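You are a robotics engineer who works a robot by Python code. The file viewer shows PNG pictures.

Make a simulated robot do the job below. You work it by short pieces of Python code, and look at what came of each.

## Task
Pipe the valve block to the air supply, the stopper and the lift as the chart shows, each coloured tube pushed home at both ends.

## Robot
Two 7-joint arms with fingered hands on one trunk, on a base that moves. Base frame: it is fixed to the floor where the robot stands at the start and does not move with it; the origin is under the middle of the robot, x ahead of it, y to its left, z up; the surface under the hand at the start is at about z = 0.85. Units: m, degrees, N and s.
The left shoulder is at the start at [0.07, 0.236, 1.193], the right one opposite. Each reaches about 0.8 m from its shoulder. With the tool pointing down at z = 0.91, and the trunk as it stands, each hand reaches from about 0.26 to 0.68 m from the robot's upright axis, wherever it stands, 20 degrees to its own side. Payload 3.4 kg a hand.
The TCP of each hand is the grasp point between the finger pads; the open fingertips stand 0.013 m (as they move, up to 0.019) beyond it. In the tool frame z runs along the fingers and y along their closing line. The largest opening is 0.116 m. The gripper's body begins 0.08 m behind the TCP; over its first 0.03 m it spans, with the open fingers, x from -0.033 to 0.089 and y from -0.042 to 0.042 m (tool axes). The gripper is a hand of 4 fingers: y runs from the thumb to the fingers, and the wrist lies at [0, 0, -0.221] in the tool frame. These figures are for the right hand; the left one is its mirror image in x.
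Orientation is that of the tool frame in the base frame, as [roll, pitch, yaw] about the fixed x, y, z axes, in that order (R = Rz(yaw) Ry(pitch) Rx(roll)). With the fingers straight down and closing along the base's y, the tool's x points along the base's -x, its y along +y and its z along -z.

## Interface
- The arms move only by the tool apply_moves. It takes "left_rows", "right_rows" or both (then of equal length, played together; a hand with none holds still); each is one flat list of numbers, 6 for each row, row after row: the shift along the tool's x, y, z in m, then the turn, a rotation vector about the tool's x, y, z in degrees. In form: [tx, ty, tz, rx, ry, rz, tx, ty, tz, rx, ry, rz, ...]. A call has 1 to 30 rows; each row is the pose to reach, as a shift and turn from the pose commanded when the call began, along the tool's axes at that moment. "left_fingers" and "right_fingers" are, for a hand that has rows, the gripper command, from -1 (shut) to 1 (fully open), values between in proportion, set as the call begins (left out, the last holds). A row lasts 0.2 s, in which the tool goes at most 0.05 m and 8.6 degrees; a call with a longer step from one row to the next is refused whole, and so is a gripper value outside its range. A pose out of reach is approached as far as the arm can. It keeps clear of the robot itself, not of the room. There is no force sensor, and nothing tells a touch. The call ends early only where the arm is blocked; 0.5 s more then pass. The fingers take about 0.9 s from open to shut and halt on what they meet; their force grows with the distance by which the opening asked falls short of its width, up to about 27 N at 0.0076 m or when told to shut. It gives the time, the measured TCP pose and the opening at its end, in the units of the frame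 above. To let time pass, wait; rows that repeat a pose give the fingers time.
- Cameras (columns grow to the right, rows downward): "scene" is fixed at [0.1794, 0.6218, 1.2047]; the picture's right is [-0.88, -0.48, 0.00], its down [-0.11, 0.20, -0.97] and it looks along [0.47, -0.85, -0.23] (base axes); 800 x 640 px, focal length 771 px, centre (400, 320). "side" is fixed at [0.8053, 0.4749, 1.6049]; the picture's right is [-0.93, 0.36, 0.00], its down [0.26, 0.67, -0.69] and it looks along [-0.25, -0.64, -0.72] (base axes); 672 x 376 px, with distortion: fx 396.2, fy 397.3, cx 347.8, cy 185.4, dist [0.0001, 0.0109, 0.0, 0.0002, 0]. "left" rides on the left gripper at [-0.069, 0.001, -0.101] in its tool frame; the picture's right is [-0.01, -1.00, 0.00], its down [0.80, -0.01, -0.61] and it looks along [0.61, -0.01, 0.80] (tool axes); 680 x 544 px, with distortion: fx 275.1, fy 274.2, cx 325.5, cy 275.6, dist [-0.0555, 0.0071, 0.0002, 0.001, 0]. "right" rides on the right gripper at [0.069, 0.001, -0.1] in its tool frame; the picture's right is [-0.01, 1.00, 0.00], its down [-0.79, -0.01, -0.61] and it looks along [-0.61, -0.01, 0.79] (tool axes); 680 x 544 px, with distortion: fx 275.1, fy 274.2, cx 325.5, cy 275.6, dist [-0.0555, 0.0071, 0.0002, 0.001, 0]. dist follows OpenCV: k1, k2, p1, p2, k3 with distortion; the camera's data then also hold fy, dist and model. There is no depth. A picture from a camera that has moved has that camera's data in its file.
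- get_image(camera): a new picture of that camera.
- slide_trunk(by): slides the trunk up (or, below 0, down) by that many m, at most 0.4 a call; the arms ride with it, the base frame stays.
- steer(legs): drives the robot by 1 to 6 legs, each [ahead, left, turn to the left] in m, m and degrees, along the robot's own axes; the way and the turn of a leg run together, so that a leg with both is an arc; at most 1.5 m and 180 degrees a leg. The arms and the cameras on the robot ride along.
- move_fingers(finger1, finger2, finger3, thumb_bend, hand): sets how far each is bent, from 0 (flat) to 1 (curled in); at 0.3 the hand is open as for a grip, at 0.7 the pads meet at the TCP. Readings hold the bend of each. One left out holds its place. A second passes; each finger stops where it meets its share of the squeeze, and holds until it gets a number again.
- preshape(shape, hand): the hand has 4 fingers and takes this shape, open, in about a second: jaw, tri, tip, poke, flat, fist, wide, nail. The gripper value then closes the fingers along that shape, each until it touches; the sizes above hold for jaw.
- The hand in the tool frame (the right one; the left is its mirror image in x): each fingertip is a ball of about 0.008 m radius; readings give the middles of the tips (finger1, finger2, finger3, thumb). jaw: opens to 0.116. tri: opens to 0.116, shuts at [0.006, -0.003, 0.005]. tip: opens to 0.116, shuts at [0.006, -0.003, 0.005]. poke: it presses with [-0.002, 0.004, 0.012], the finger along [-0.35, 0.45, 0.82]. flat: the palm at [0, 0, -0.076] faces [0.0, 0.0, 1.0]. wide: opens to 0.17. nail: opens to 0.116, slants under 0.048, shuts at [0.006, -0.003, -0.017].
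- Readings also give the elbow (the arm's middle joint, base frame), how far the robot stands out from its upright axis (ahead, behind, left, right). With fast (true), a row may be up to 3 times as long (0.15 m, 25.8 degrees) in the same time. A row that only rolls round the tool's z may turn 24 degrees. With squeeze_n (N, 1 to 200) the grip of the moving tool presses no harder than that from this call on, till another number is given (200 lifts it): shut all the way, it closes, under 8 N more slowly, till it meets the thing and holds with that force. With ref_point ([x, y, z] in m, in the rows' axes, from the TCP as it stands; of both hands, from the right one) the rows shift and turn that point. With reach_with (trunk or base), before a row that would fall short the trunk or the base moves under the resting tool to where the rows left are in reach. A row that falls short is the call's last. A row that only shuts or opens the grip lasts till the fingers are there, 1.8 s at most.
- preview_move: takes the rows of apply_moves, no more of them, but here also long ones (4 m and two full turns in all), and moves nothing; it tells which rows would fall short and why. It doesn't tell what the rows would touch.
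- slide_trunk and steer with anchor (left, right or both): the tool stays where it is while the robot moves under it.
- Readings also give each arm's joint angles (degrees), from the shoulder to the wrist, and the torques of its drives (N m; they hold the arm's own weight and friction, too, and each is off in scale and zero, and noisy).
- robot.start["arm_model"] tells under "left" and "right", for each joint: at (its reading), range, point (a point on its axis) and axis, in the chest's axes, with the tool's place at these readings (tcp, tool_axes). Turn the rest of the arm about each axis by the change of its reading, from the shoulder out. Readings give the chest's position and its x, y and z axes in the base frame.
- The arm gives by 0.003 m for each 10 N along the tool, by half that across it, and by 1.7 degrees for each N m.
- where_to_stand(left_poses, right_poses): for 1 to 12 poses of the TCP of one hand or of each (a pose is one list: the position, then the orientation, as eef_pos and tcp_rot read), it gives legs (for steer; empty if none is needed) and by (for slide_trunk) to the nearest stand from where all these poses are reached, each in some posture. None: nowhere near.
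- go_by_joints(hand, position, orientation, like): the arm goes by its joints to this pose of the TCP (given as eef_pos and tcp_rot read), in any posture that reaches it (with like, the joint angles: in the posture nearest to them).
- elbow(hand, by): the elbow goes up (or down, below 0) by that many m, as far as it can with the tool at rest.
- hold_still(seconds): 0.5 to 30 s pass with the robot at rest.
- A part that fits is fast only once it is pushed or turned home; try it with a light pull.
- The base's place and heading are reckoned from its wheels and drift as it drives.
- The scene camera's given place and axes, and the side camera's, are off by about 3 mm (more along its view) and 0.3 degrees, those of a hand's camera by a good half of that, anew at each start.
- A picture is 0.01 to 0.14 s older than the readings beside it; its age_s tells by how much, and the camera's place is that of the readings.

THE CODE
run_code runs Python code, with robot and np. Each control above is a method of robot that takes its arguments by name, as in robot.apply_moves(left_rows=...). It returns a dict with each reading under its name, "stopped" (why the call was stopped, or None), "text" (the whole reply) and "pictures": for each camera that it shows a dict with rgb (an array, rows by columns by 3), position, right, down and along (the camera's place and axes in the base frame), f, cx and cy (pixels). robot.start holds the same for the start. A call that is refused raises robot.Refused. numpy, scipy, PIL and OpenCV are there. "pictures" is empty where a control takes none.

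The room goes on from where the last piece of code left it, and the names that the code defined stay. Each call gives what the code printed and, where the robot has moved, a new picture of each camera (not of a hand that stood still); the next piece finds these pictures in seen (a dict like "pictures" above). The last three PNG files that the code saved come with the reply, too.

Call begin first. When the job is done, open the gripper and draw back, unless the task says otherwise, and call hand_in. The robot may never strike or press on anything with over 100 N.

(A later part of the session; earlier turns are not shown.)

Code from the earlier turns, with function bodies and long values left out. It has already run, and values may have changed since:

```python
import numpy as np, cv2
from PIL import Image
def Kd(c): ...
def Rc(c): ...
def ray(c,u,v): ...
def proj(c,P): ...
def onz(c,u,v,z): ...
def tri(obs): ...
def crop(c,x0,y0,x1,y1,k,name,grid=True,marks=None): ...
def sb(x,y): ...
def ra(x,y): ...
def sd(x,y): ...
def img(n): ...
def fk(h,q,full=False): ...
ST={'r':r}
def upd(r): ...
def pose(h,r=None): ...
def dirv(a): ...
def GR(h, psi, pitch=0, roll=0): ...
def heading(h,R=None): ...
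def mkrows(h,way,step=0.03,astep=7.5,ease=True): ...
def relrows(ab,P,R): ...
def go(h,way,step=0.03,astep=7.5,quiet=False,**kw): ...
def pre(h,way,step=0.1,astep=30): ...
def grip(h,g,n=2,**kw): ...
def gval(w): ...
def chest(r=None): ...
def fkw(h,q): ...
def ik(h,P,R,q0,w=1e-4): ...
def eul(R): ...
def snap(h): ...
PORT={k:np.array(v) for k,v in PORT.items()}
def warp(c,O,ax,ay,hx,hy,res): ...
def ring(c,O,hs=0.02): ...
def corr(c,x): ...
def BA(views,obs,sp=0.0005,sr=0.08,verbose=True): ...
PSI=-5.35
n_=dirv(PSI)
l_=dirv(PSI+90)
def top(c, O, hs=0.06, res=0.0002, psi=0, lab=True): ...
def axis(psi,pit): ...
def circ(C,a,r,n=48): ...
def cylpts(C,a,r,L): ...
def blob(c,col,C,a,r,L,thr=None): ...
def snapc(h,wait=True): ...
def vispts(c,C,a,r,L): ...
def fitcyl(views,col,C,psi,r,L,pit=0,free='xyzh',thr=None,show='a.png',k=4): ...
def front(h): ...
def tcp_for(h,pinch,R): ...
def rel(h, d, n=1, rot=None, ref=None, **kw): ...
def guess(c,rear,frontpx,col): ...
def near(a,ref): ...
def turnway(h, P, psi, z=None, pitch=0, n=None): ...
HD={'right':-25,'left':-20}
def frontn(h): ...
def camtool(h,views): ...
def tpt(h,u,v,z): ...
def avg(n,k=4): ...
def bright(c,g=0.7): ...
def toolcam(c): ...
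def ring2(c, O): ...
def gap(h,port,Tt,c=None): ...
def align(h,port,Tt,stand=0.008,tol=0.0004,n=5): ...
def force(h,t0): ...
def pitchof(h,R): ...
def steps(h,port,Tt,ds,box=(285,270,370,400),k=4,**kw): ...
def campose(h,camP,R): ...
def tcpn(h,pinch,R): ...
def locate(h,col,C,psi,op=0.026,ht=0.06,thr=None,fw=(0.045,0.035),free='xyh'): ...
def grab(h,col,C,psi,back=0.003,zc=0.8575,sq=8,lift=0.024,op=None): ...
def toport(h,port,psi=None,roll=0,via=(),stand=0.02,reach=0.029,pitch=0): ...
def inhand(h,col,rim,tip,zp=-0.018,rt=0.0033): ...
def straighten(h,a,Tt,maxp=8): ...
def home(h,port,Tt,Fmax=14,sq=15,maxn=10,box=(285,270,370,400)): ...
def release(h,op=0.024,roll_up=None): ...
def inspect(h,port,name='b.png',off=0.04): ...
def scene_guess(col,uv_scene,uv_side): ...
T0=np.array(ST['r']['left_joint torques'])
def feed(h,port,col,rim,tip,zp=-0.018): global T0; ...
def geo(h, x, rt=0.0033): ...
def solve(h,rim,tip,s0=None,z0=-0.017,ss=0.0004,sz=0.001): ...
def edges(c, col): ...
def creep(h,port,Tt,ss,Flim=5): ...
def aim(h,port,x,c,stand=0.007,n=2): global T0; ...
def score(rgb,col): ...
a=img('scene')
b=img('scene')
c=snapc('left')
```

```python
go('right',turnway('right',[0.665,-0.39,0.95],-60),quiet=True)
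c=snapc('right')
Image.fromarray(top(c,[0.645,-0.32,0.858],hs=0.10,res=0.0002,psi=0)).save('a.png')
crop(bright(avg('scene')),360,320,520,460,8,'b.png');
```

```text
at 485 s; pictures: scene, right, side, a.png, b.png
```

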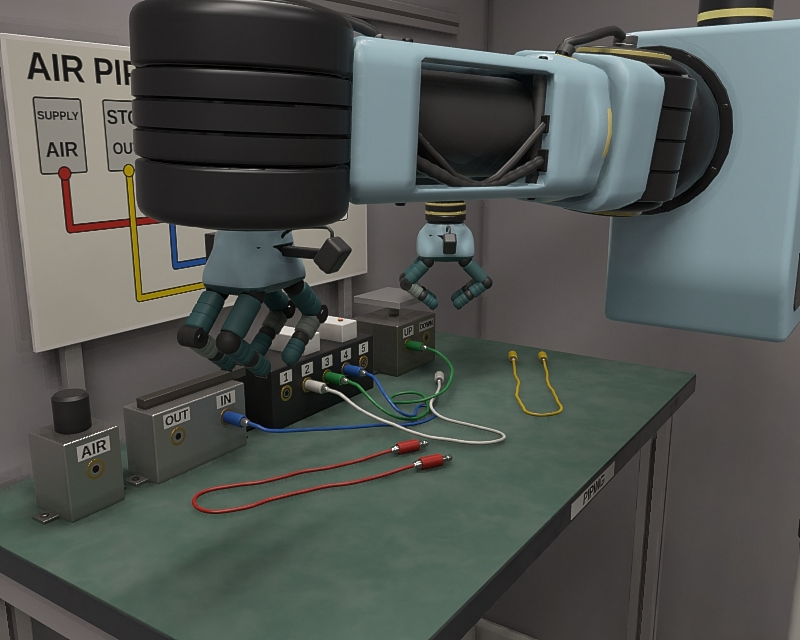

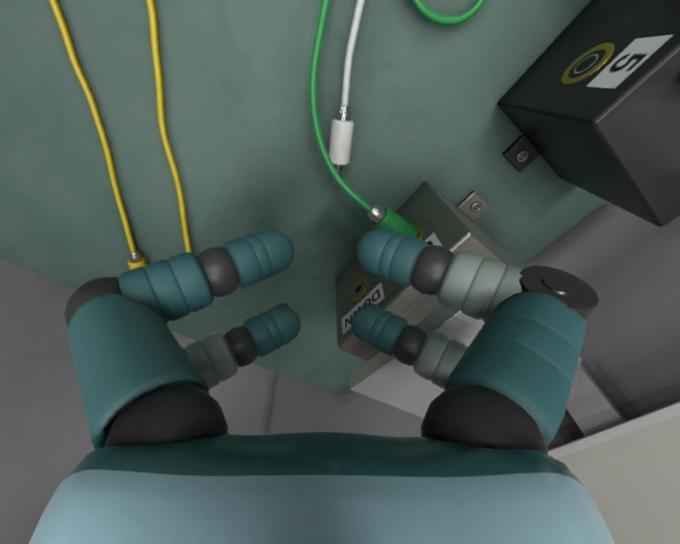

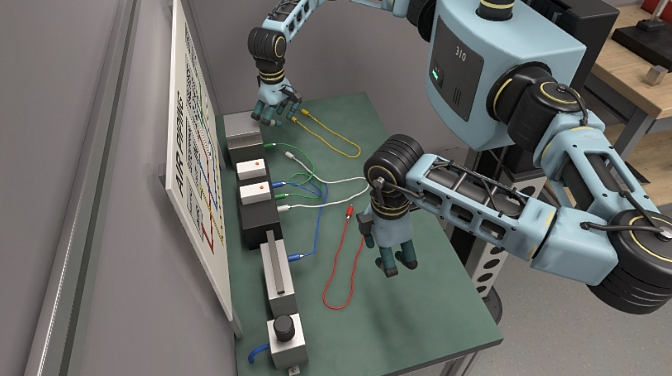

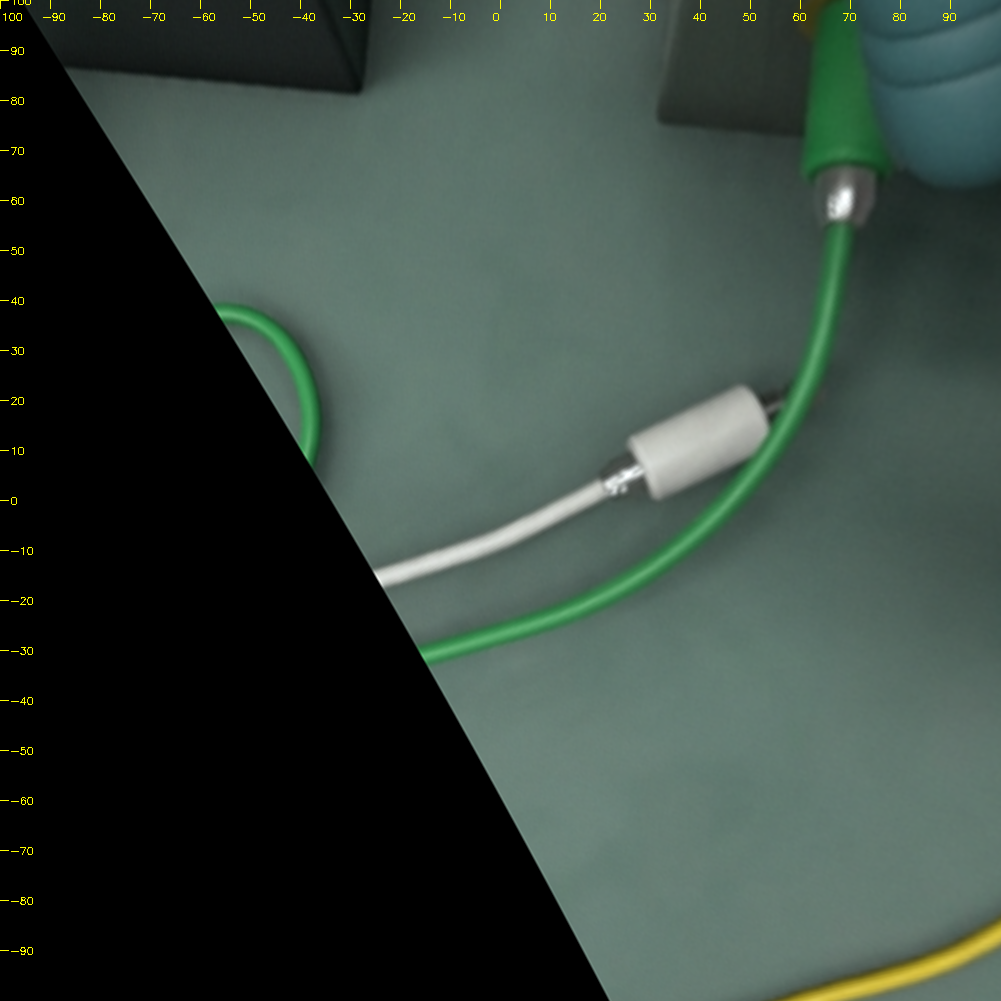

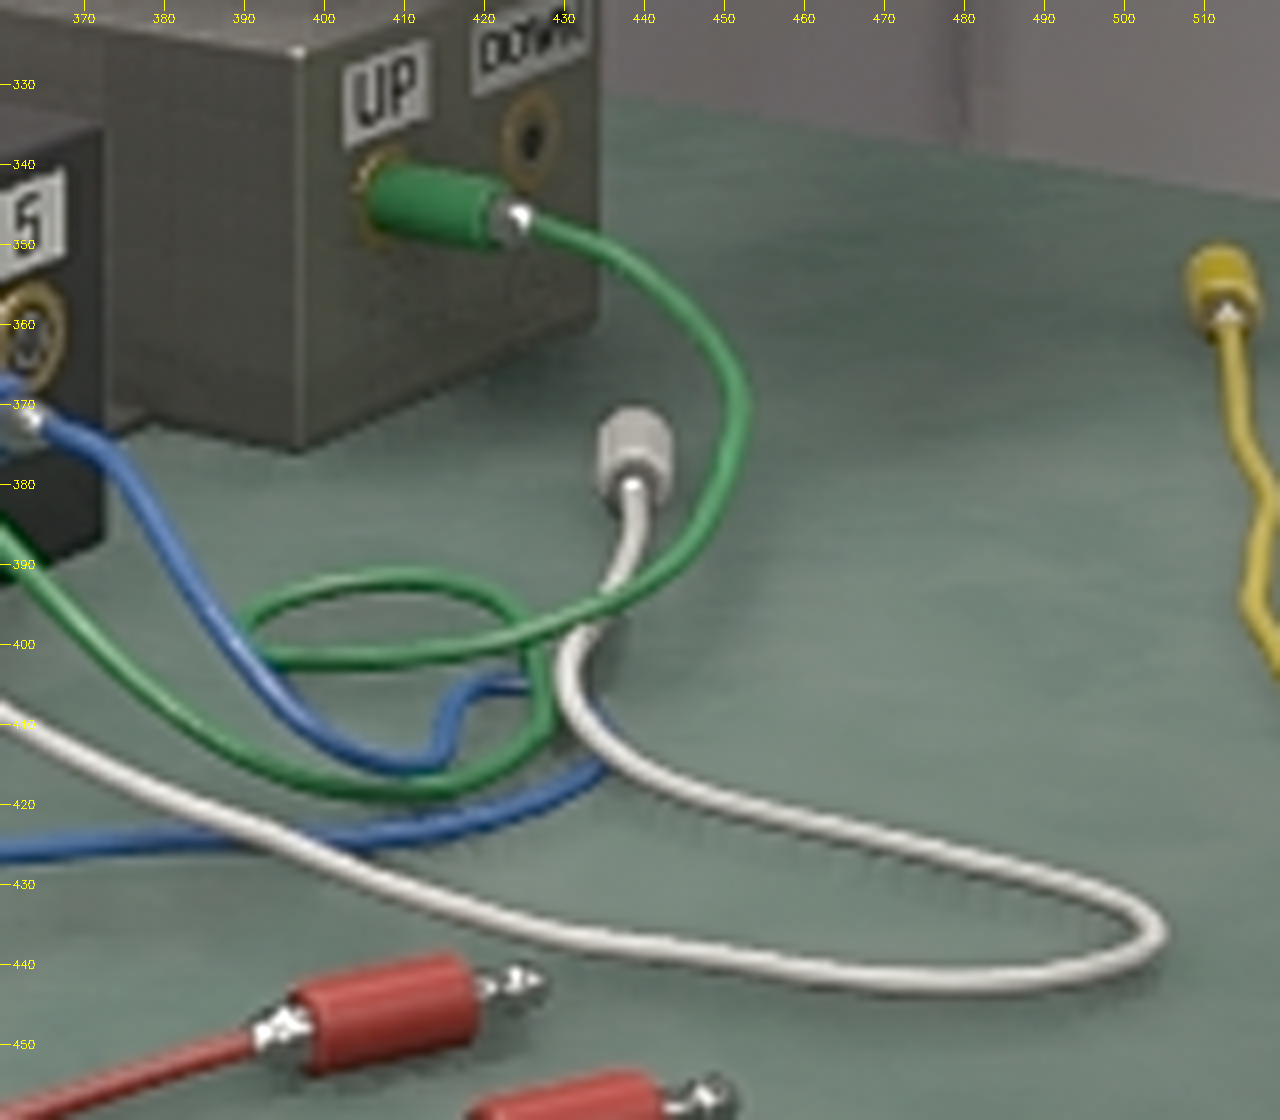

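```python
go('right',turnway('right',[0.60,-0.245,0.96],-20),quiet=True)
c=snapc('right')
Image.fromarray(top(c,[0.56,-0.24,0.853],hs=0.12,res=0.00025,psi=0)).save('a.png')
```

```text
at 487 s; pictures: scene, right, side, a.png
```

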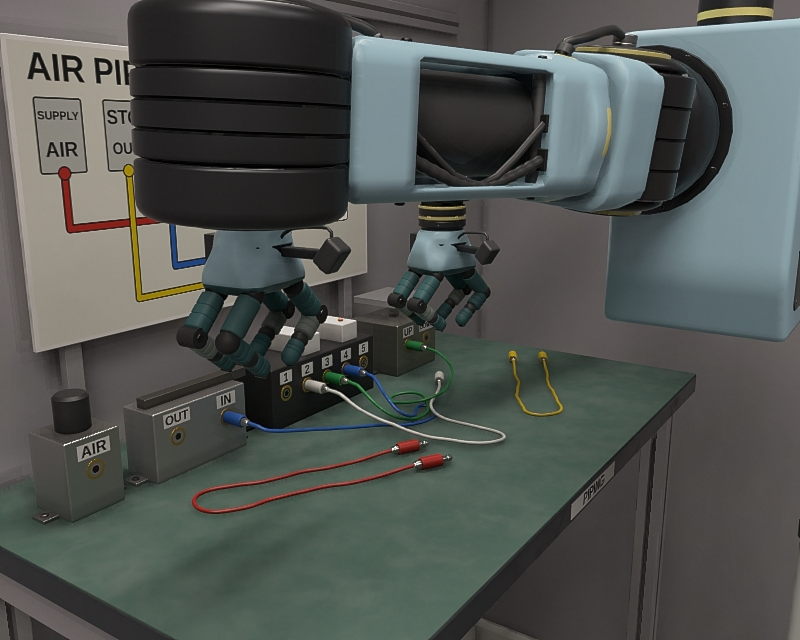

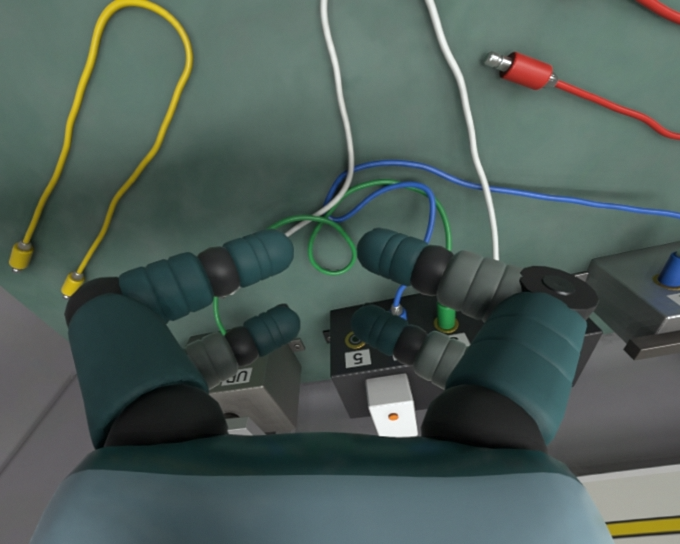

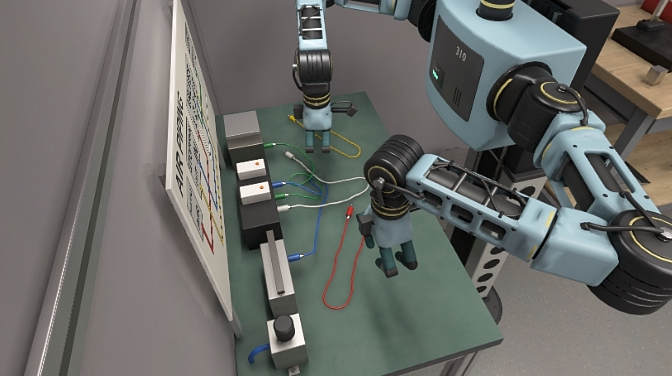

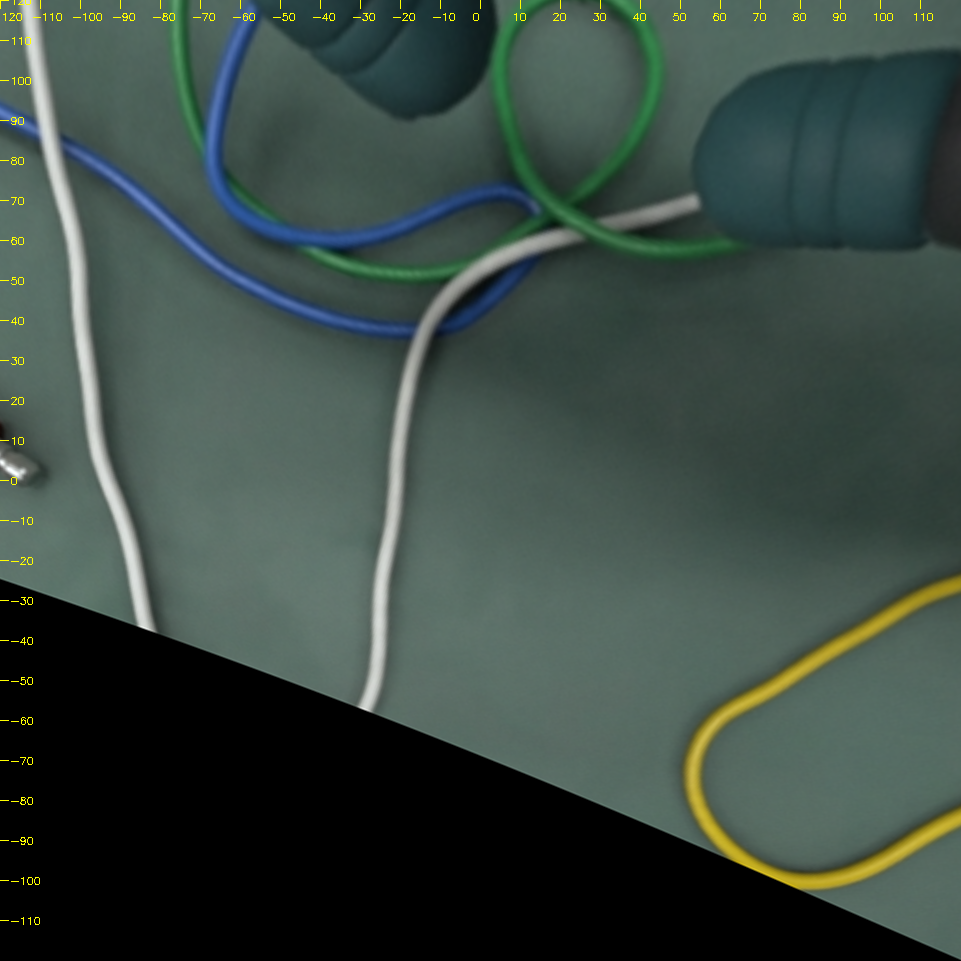

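```python
upd(robot.slide_trunk(by=0.05))
c0,c1=grab('right','white',np.array([0.574,-0.2204,0.853]),-7,back=0,op=0.018,zc=0.858,sq=8,lift=0.016)
crop(bright(c1),200,120,460,420,3,'a.png');
```

```text
down [ 0.5541 -0.2174  0.8405] [ 0.5  1.4 -6.6]
[[0.0195, 0.0083, -0.0178], [-0.0191, 0.0064, -0.0181], [-0.0194, -0.0067, -0.0182], [0.0191, -0.0068, -0.0183]]
[[0.0196, 0.0073, -0.0156], [-0.0188, 0.006, -0.0154], [-0.0195, -0.0058, -0.0157], [0.0191, -0.004, -0.0158]]
at 496 s; pictures: scene, right, left, side, a.png
```

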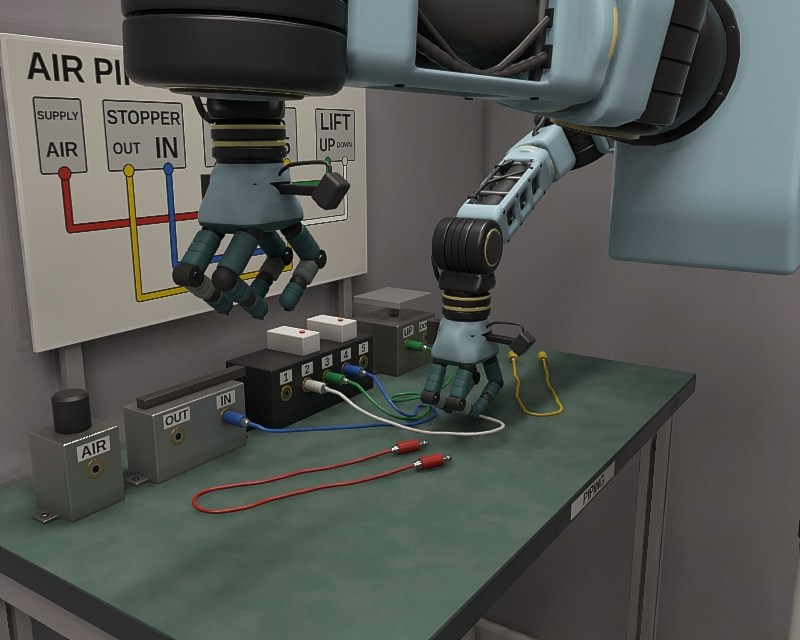

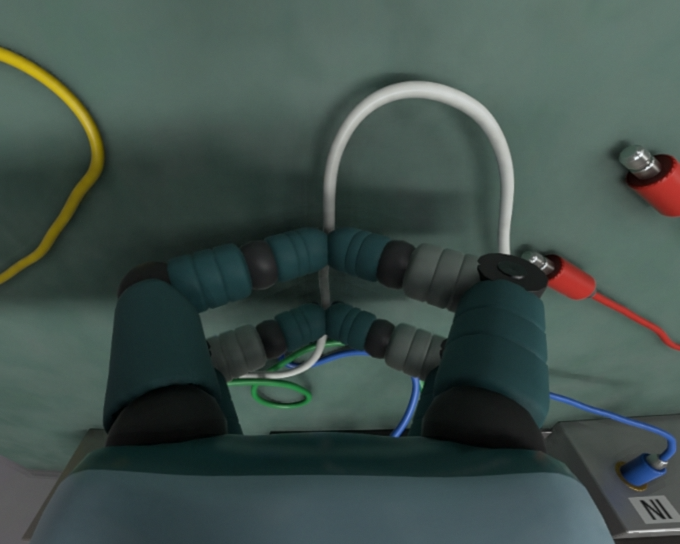

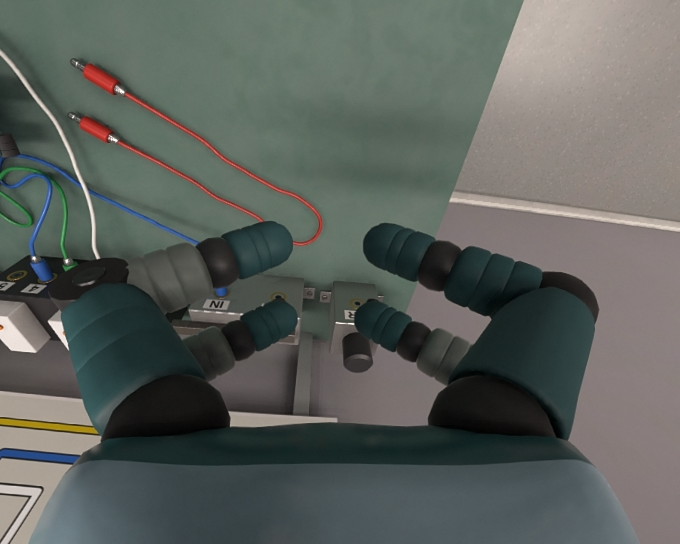

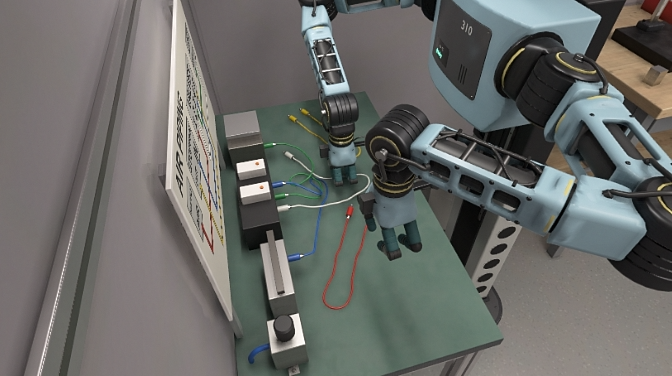

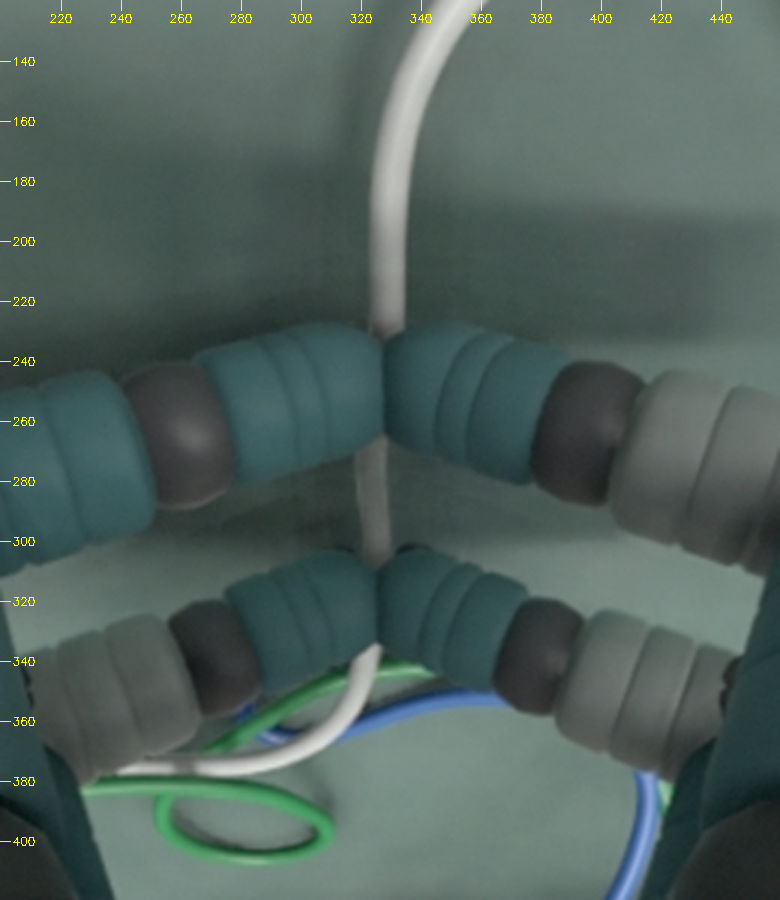

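```python
go('right',turnway('right',[0.515,-0.285,0.853],-15),step=0.01,astep=5)
a=img('scene')
go('right',turnway('right',[0.46,-0.285,0.853],-20),step=0.01,astep=5)
b=img('scene')
Image.fromarray(np.hstack([crop(x,360,300,600,480,3,None) for x in (a,b)])).save('a.png')
```

```text
right at [ 0.5137 -0.2872  0.855 ] err mm [-1.3 -2.2  2. ] deg 0.37 q [85.0, 40.3, -122.8, 124.9, 64.1, -63.4, 10.5]
right at [ 0.4647 -0.2817  0.8517] err mm [ 4.7  3.3 -1.3] deg 0.51 q [81.1, 41.8, -124.2, 133.2, 55.2, -67.1, 25.3]
at 500 s; pictures: scene, right, side, a.png
```

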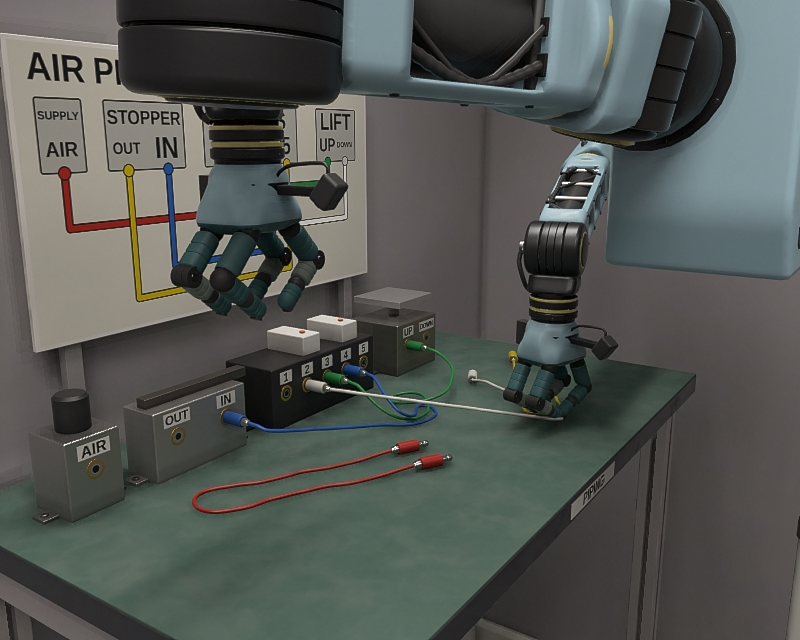

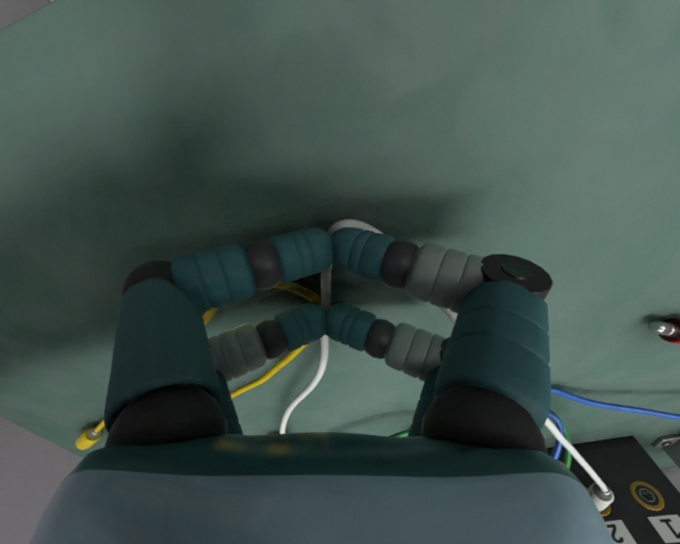

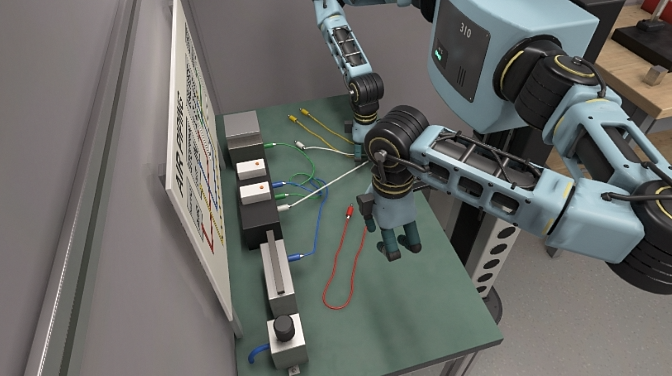

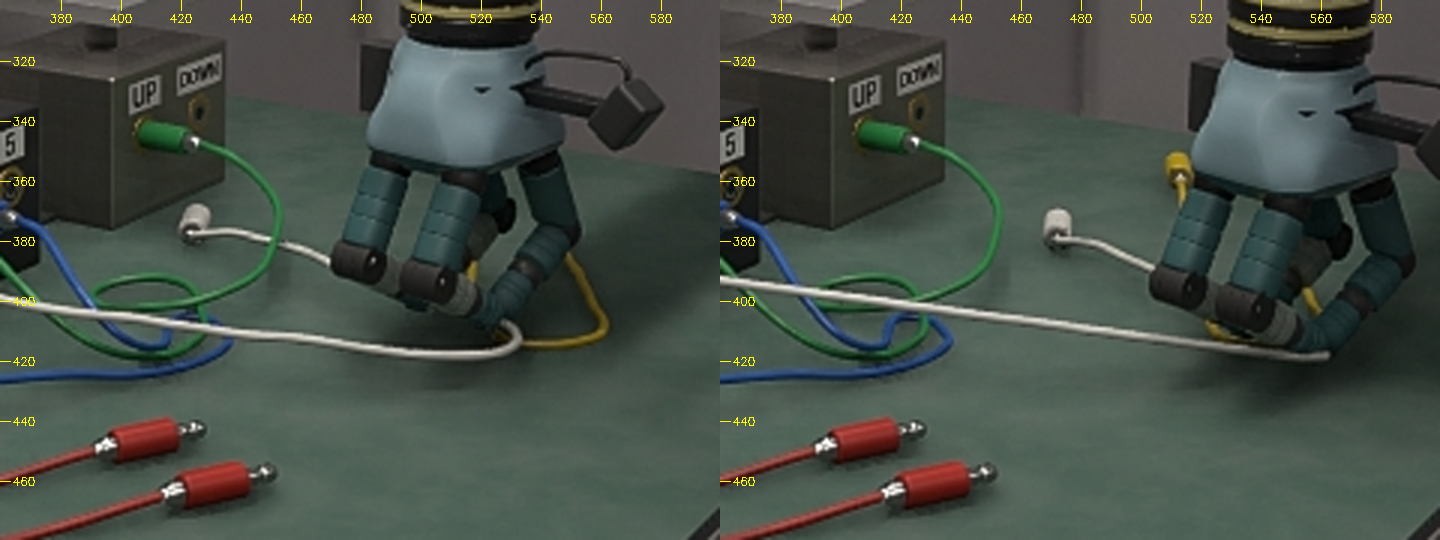

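```python
go('right',turnway('right',[0.478,-0.25,0.853],-30),step=0.01,astep=5)
go('right',([0.478,-0.25,0.8415],None),step=0.005)
grip('right',gval(0.024),n=3,squeeze_n=200)
rel('right',[0.005,0,0.05],n=4)
go('right',turnway('right',[0.60,-0.37,0.95],-50),quiet=True)
c=snapc('right')
Image.fromarray(top(c,[0.60,-0.35,0.858],hs=0.10,res=0.0002,psi=0)).save('a.png')
crop(bright(avg('scene')),270,340,390,420,10,'b.png');
```

```text
right at [ 0.4745 -0.252   0.8523] err mm [-3.5 -2.  -0.7] deg 0.81 q [77.9, 35.6, -119.2, 128.9, 57.7, -69.6, 35.3]
right at [ 0.476  -0.2518  0.8426] err mm [-2.  -1.8  1.1] deg 0.00 q [77.1, 34.4, -120.3, 126.6, 56.8, -68.0, 35.1]
at 509 s; pictures: scene, right, side, a.png, b.png
```

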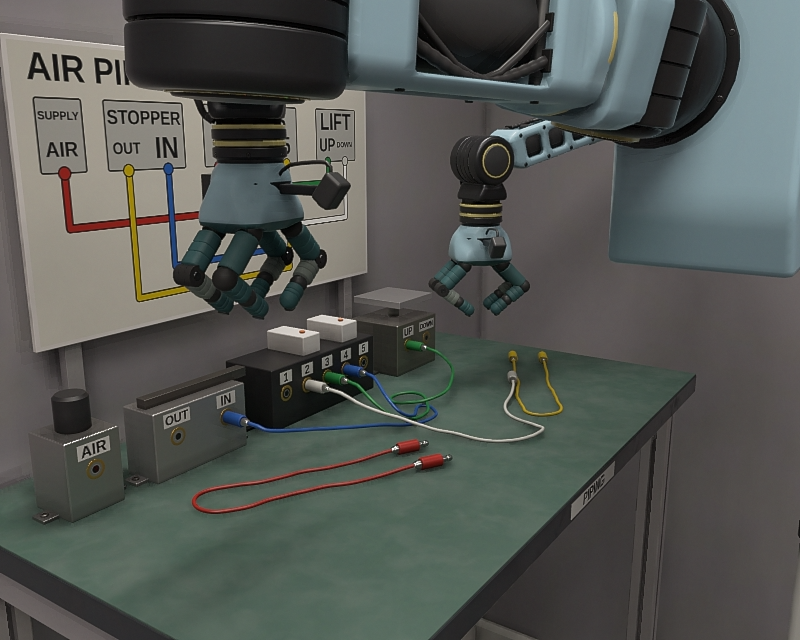

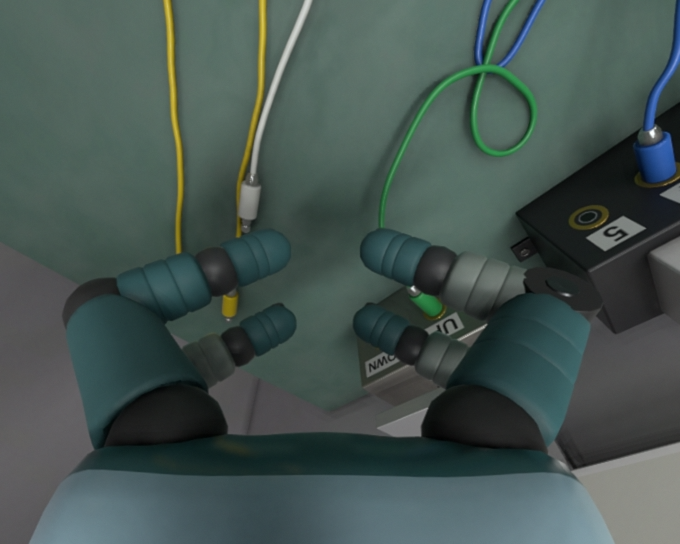

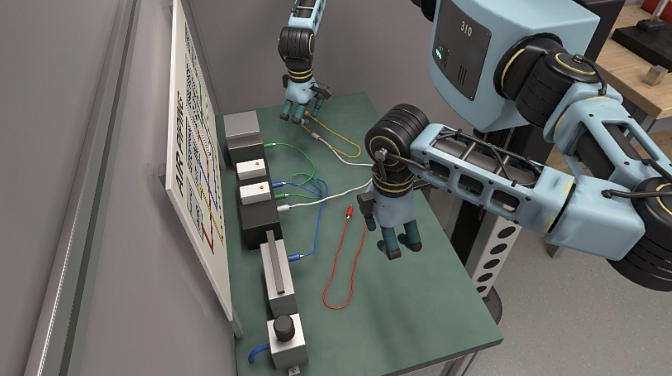

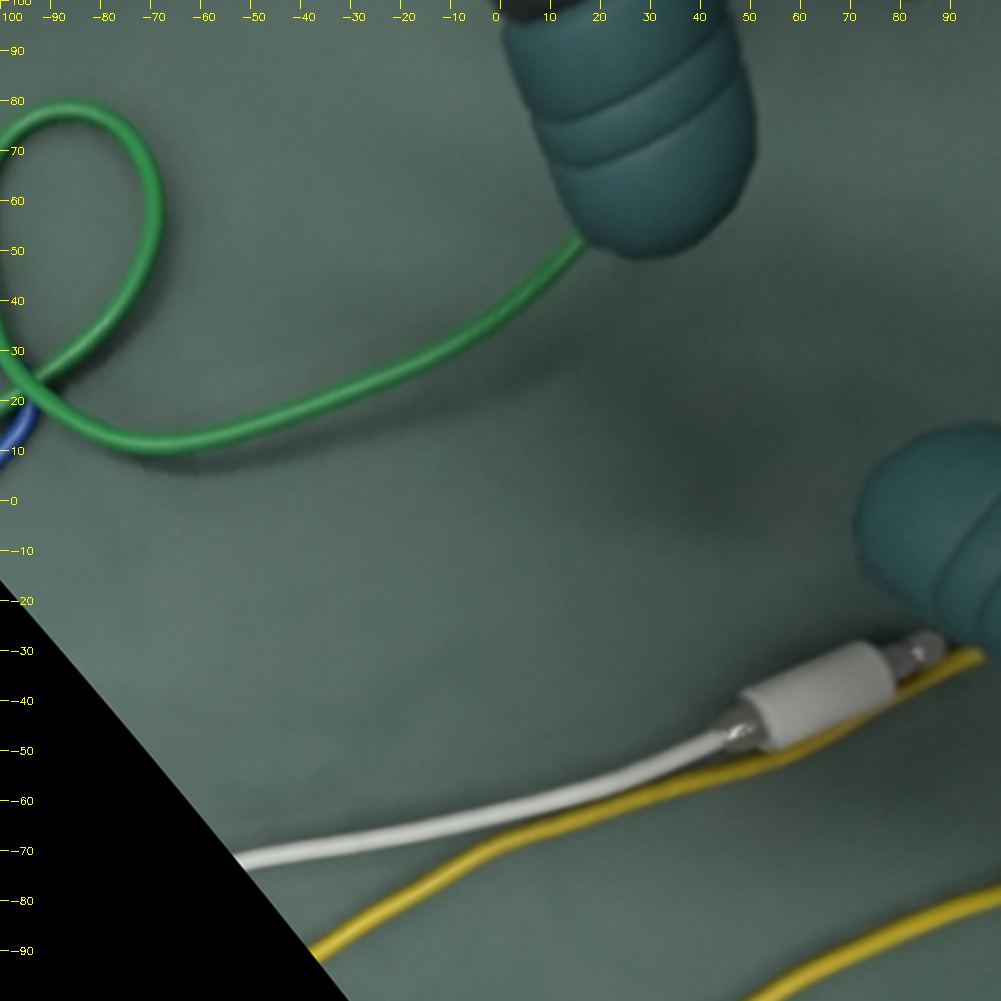

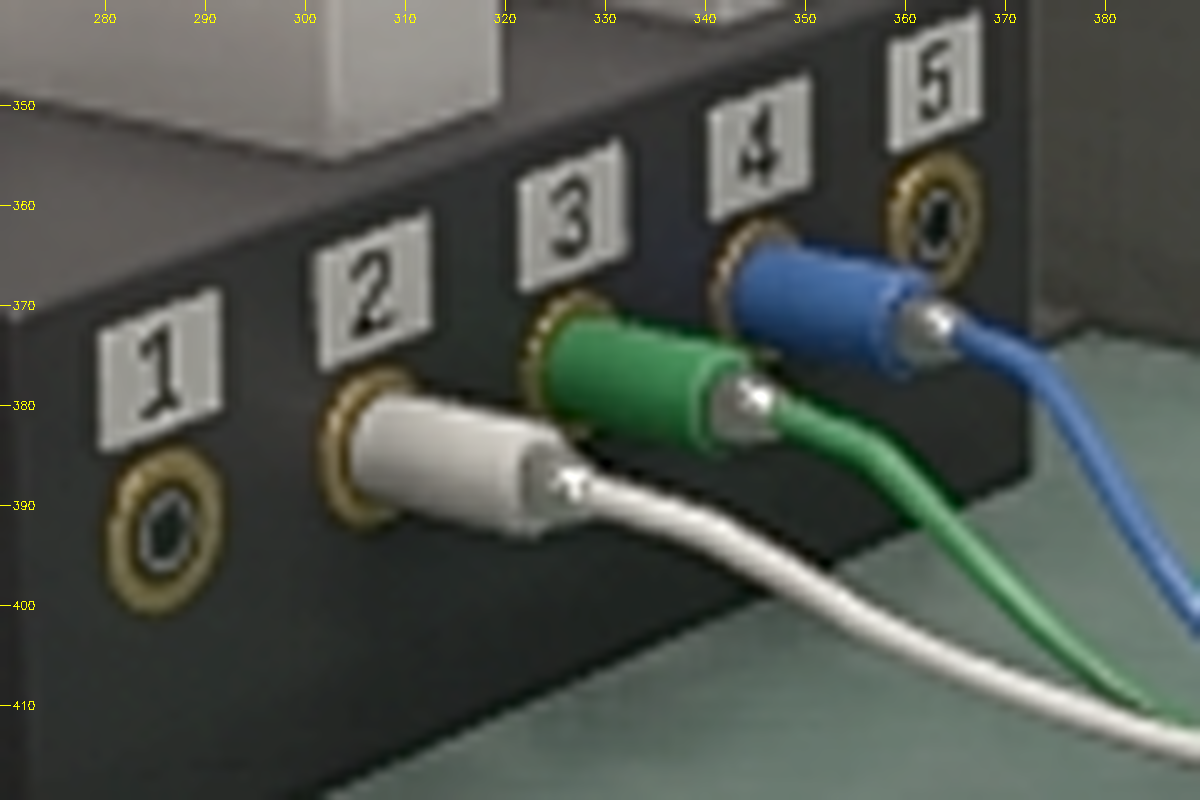

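```python
go('right',turnway('right',[0.58,-0.48,1.0],-50),quiet=True)
upd(robot.slide_trunk(by=-0.04))
go('left',turnway('left',[0.68,-0.10,1.0],PSI),quiet=True)
inspect('left','V2');
```

```text
at 516 s; pictures: scene, right, left, side, b.png
```

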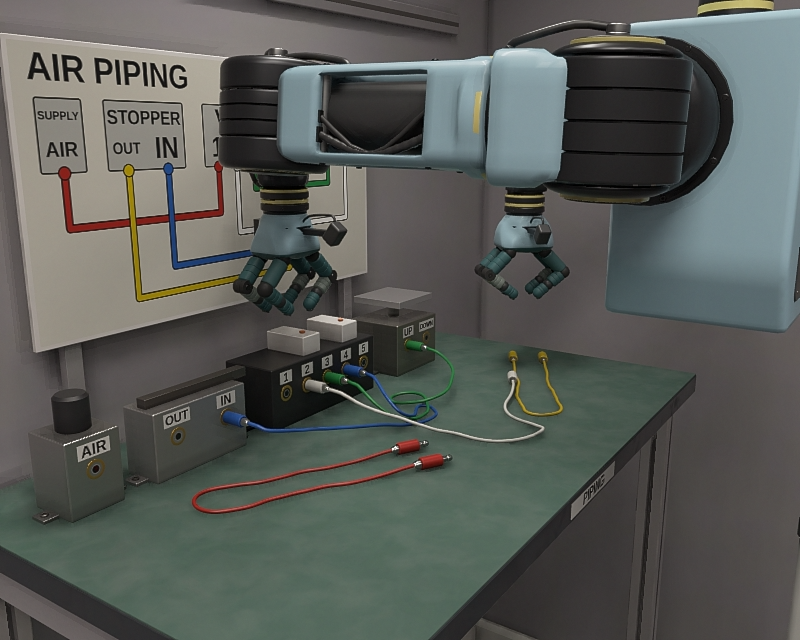

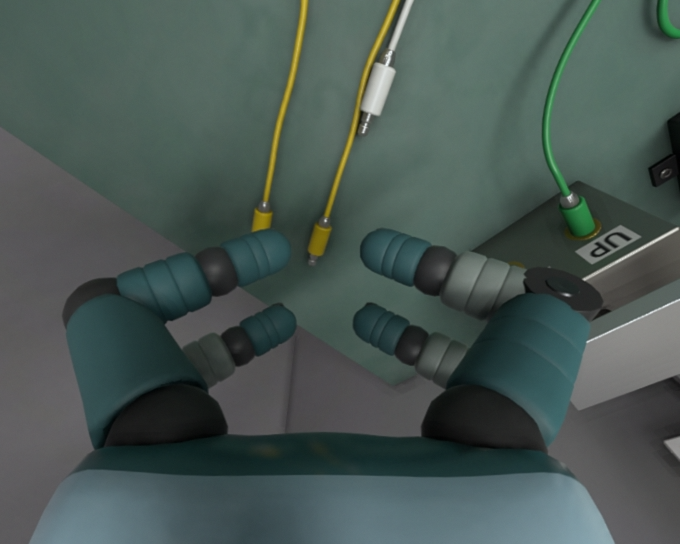

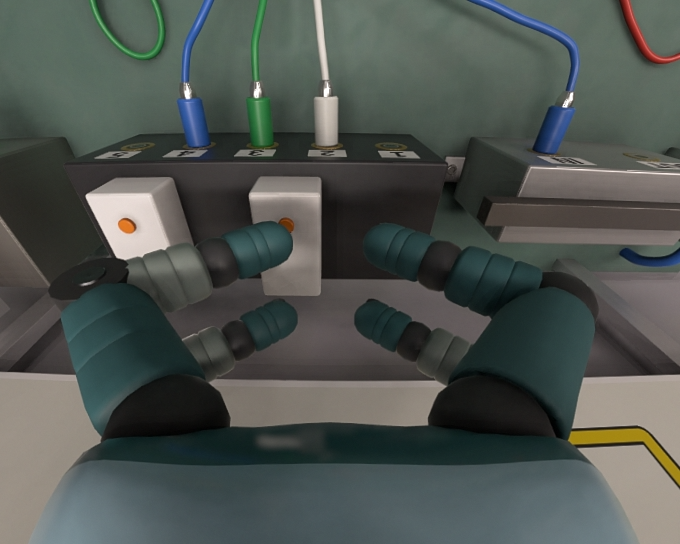

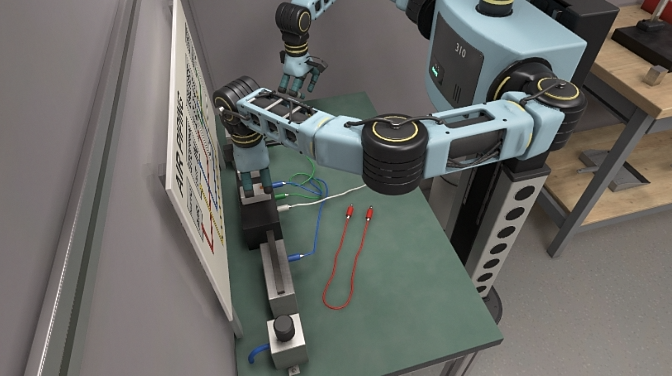

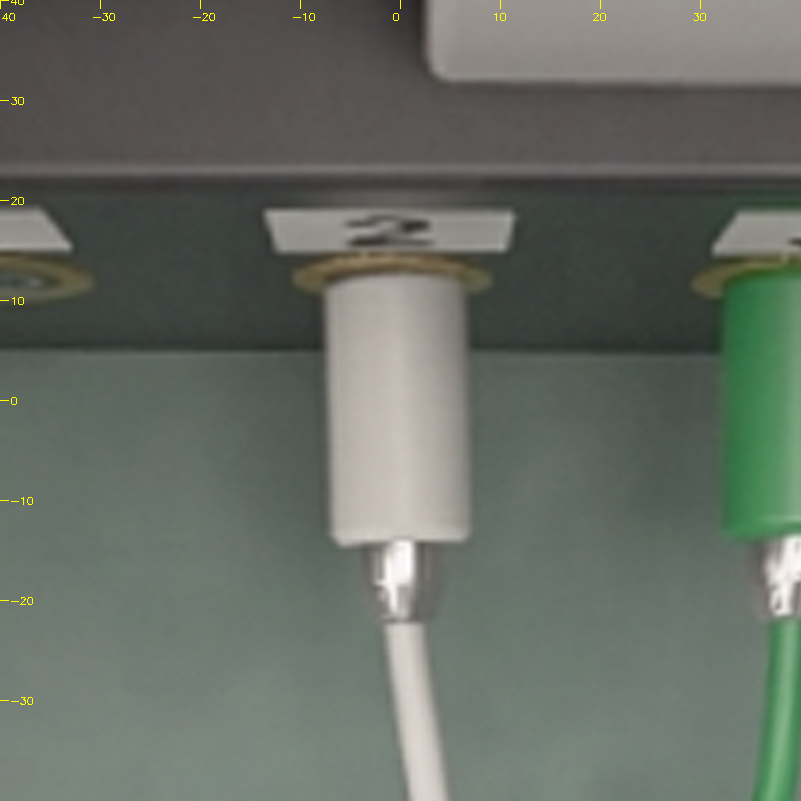

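```python
def mapcheck(h,port,c=None):
    c=c or snapc(h);Pw,sc_=ring2(c,PORT[port]);d=Pw-PORT[port];print(port,'ring vs map l %.1f z %.1f score %.2f'%(d@l_*1e3,d[2]*1e3,sc_));return d,sc_
def repress(h,port,roll=0,Fmax=14):
    global T0
    R=GR(h,PSI,0,roll);pin=PORT[port]-n_*0.018;up=-R[:,2]
    go(h,[(tcpn(h,pin+up*0.10-n_*0.02,R),R),(tcpn(h,pin+up*0.03,R),R)],quiet=True,**{h+'_fingers':gval(0.022),'squeeze_n':200});HD[h]=PSI
    mapcheck(h,port)
    go(h,(tcpn(h,pin+up*0.0003,R),R),step=0.008)
    c=snapc(h);T0=np.array(ST['r'][h+'_joint torques'])
    r=grip(h,-1,n=1,squeeze_n=18);print(r[h+'_fingertips'],force(h,T0))
    Tt=np.array([(-1 if h=='right' else 1)*(0.019+0.018+0.011),0,-0.018])
    home(h,port,Tt,Fmax=Fmax,sq=18,maxn=5)
    release(h,op=0.021,roll_up=up)
repress('left','V2',roll=-14)
mapcheck('left','V1');inspect('left','V2');
```

```text
V2 ring vs map l -0.0 z 0.2 score 0.95
left at [ 0.7026 -0.1458  0.8777] err mm [-0.7586  0.9919 -1.3662] deg 0.15 q [80.2, 27.6, -98.1, 88.9, 88.1, -64.9, -28.8]
[[-0.0189, 0.0074, -0.0153], [0.0192, 0.0121, -0.0183], [0.0189, -0.0121, -0.0184], [-0.0195, -0.0032, -0.0161]] [-0.0804 -0.4055 -0.9733]
depth 10.1 F [ 5.9 -0.4 -0.3] [[0.0192, 0.0121, -0.0183], [0.0189, -0.0121, -0.0184]]
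depth 12.0 F [11.4 -0.3  1.2] [[0.0192, 0.0121, -0.0183], [0.0189, -0.0121, -0.0184]]
depth 12.1 F [18.  -1.3  2.4] [[0.0192, 0.0121, -0.0183], [0.0189, -0.0121, -0.0184]]
unloaded depth 11.4 [-2.5 -1.2 -0.3]
V1 ring vs map l 2.2 z 1.1 score 0.37
at 533 s; pictures: scene, left, side, a.png, b.png
```

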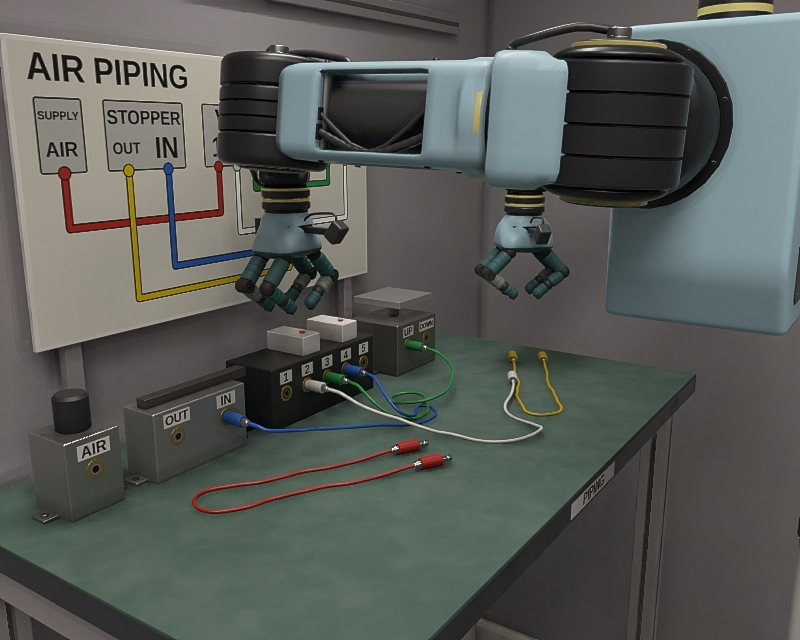

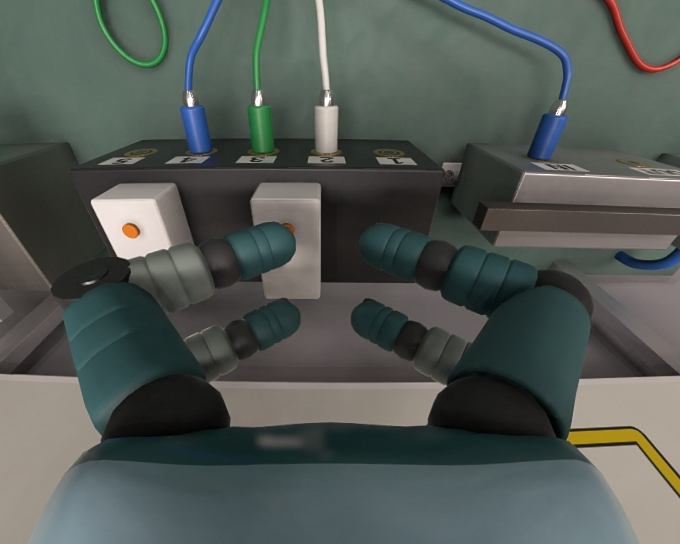

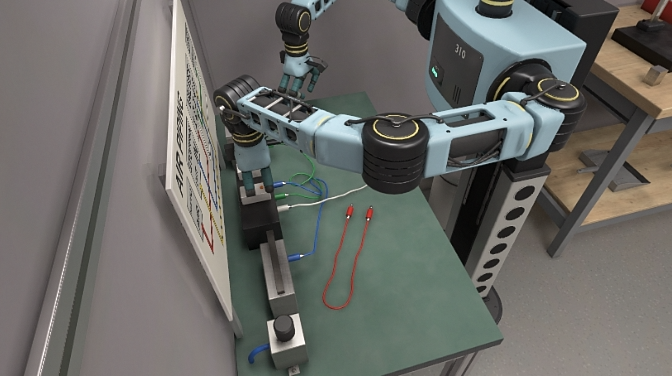

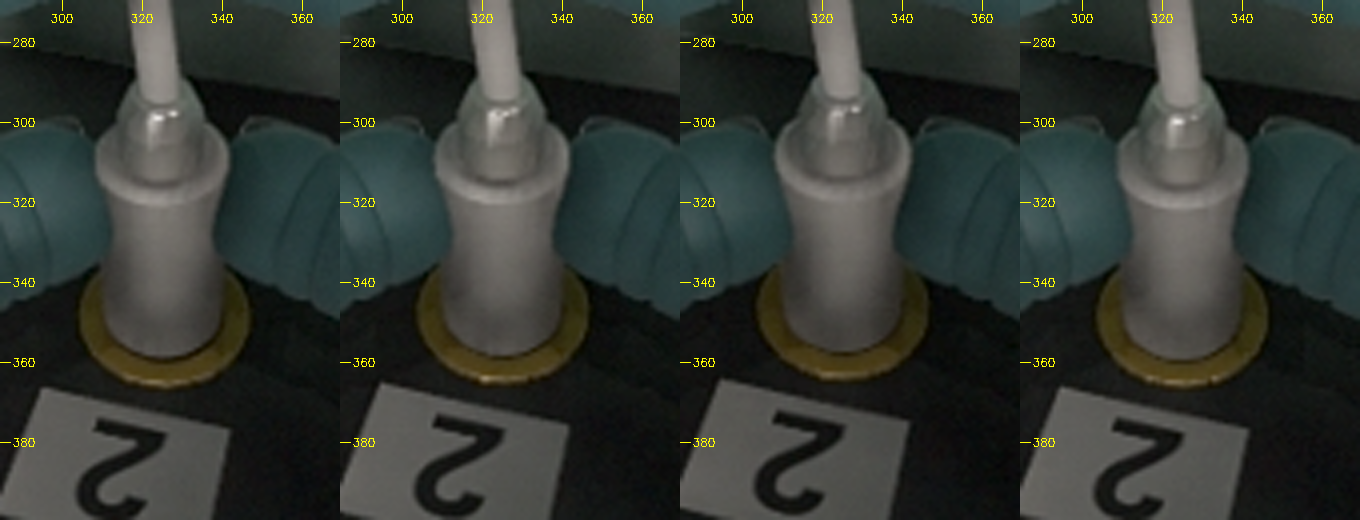

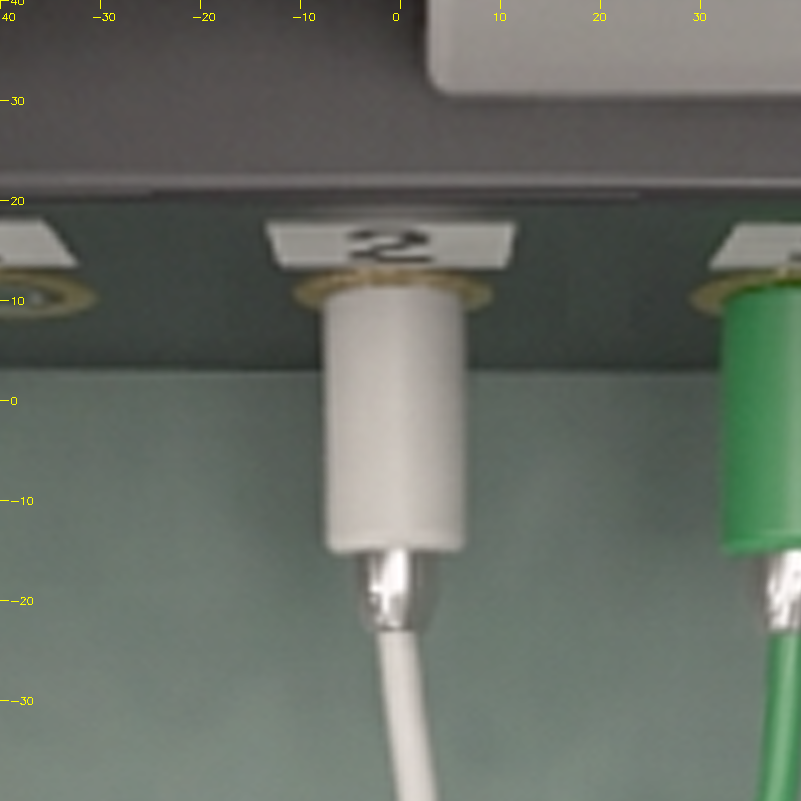

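```python
go('left',[([0.66,-0.12,0.99],None)],quiet=True)
go('left',turnway('left',[0.58,-0.12,0.94],-90),quiet=True)
C,psi=locate('left','red',np.array([0.572,-0.107,0.858]),-115)
```

```text
fit C [ 0.5743 -0.1057  0.8578] head -123.2 pitch 0.0 r 6.80 L 26.0 rms 0.63
fit C [ 0.5736 -0.105   0.8578] head -122.9 pitch 0.0 r 6.80 L 26.0 rms 0.81
fit C [ 0.574  -0.1053  0.8578] head -123.1 pitch 0.0 r 6.80 L 26.0 rms 1.01
at 541 s; pictures: scene, left, side, f.png
```

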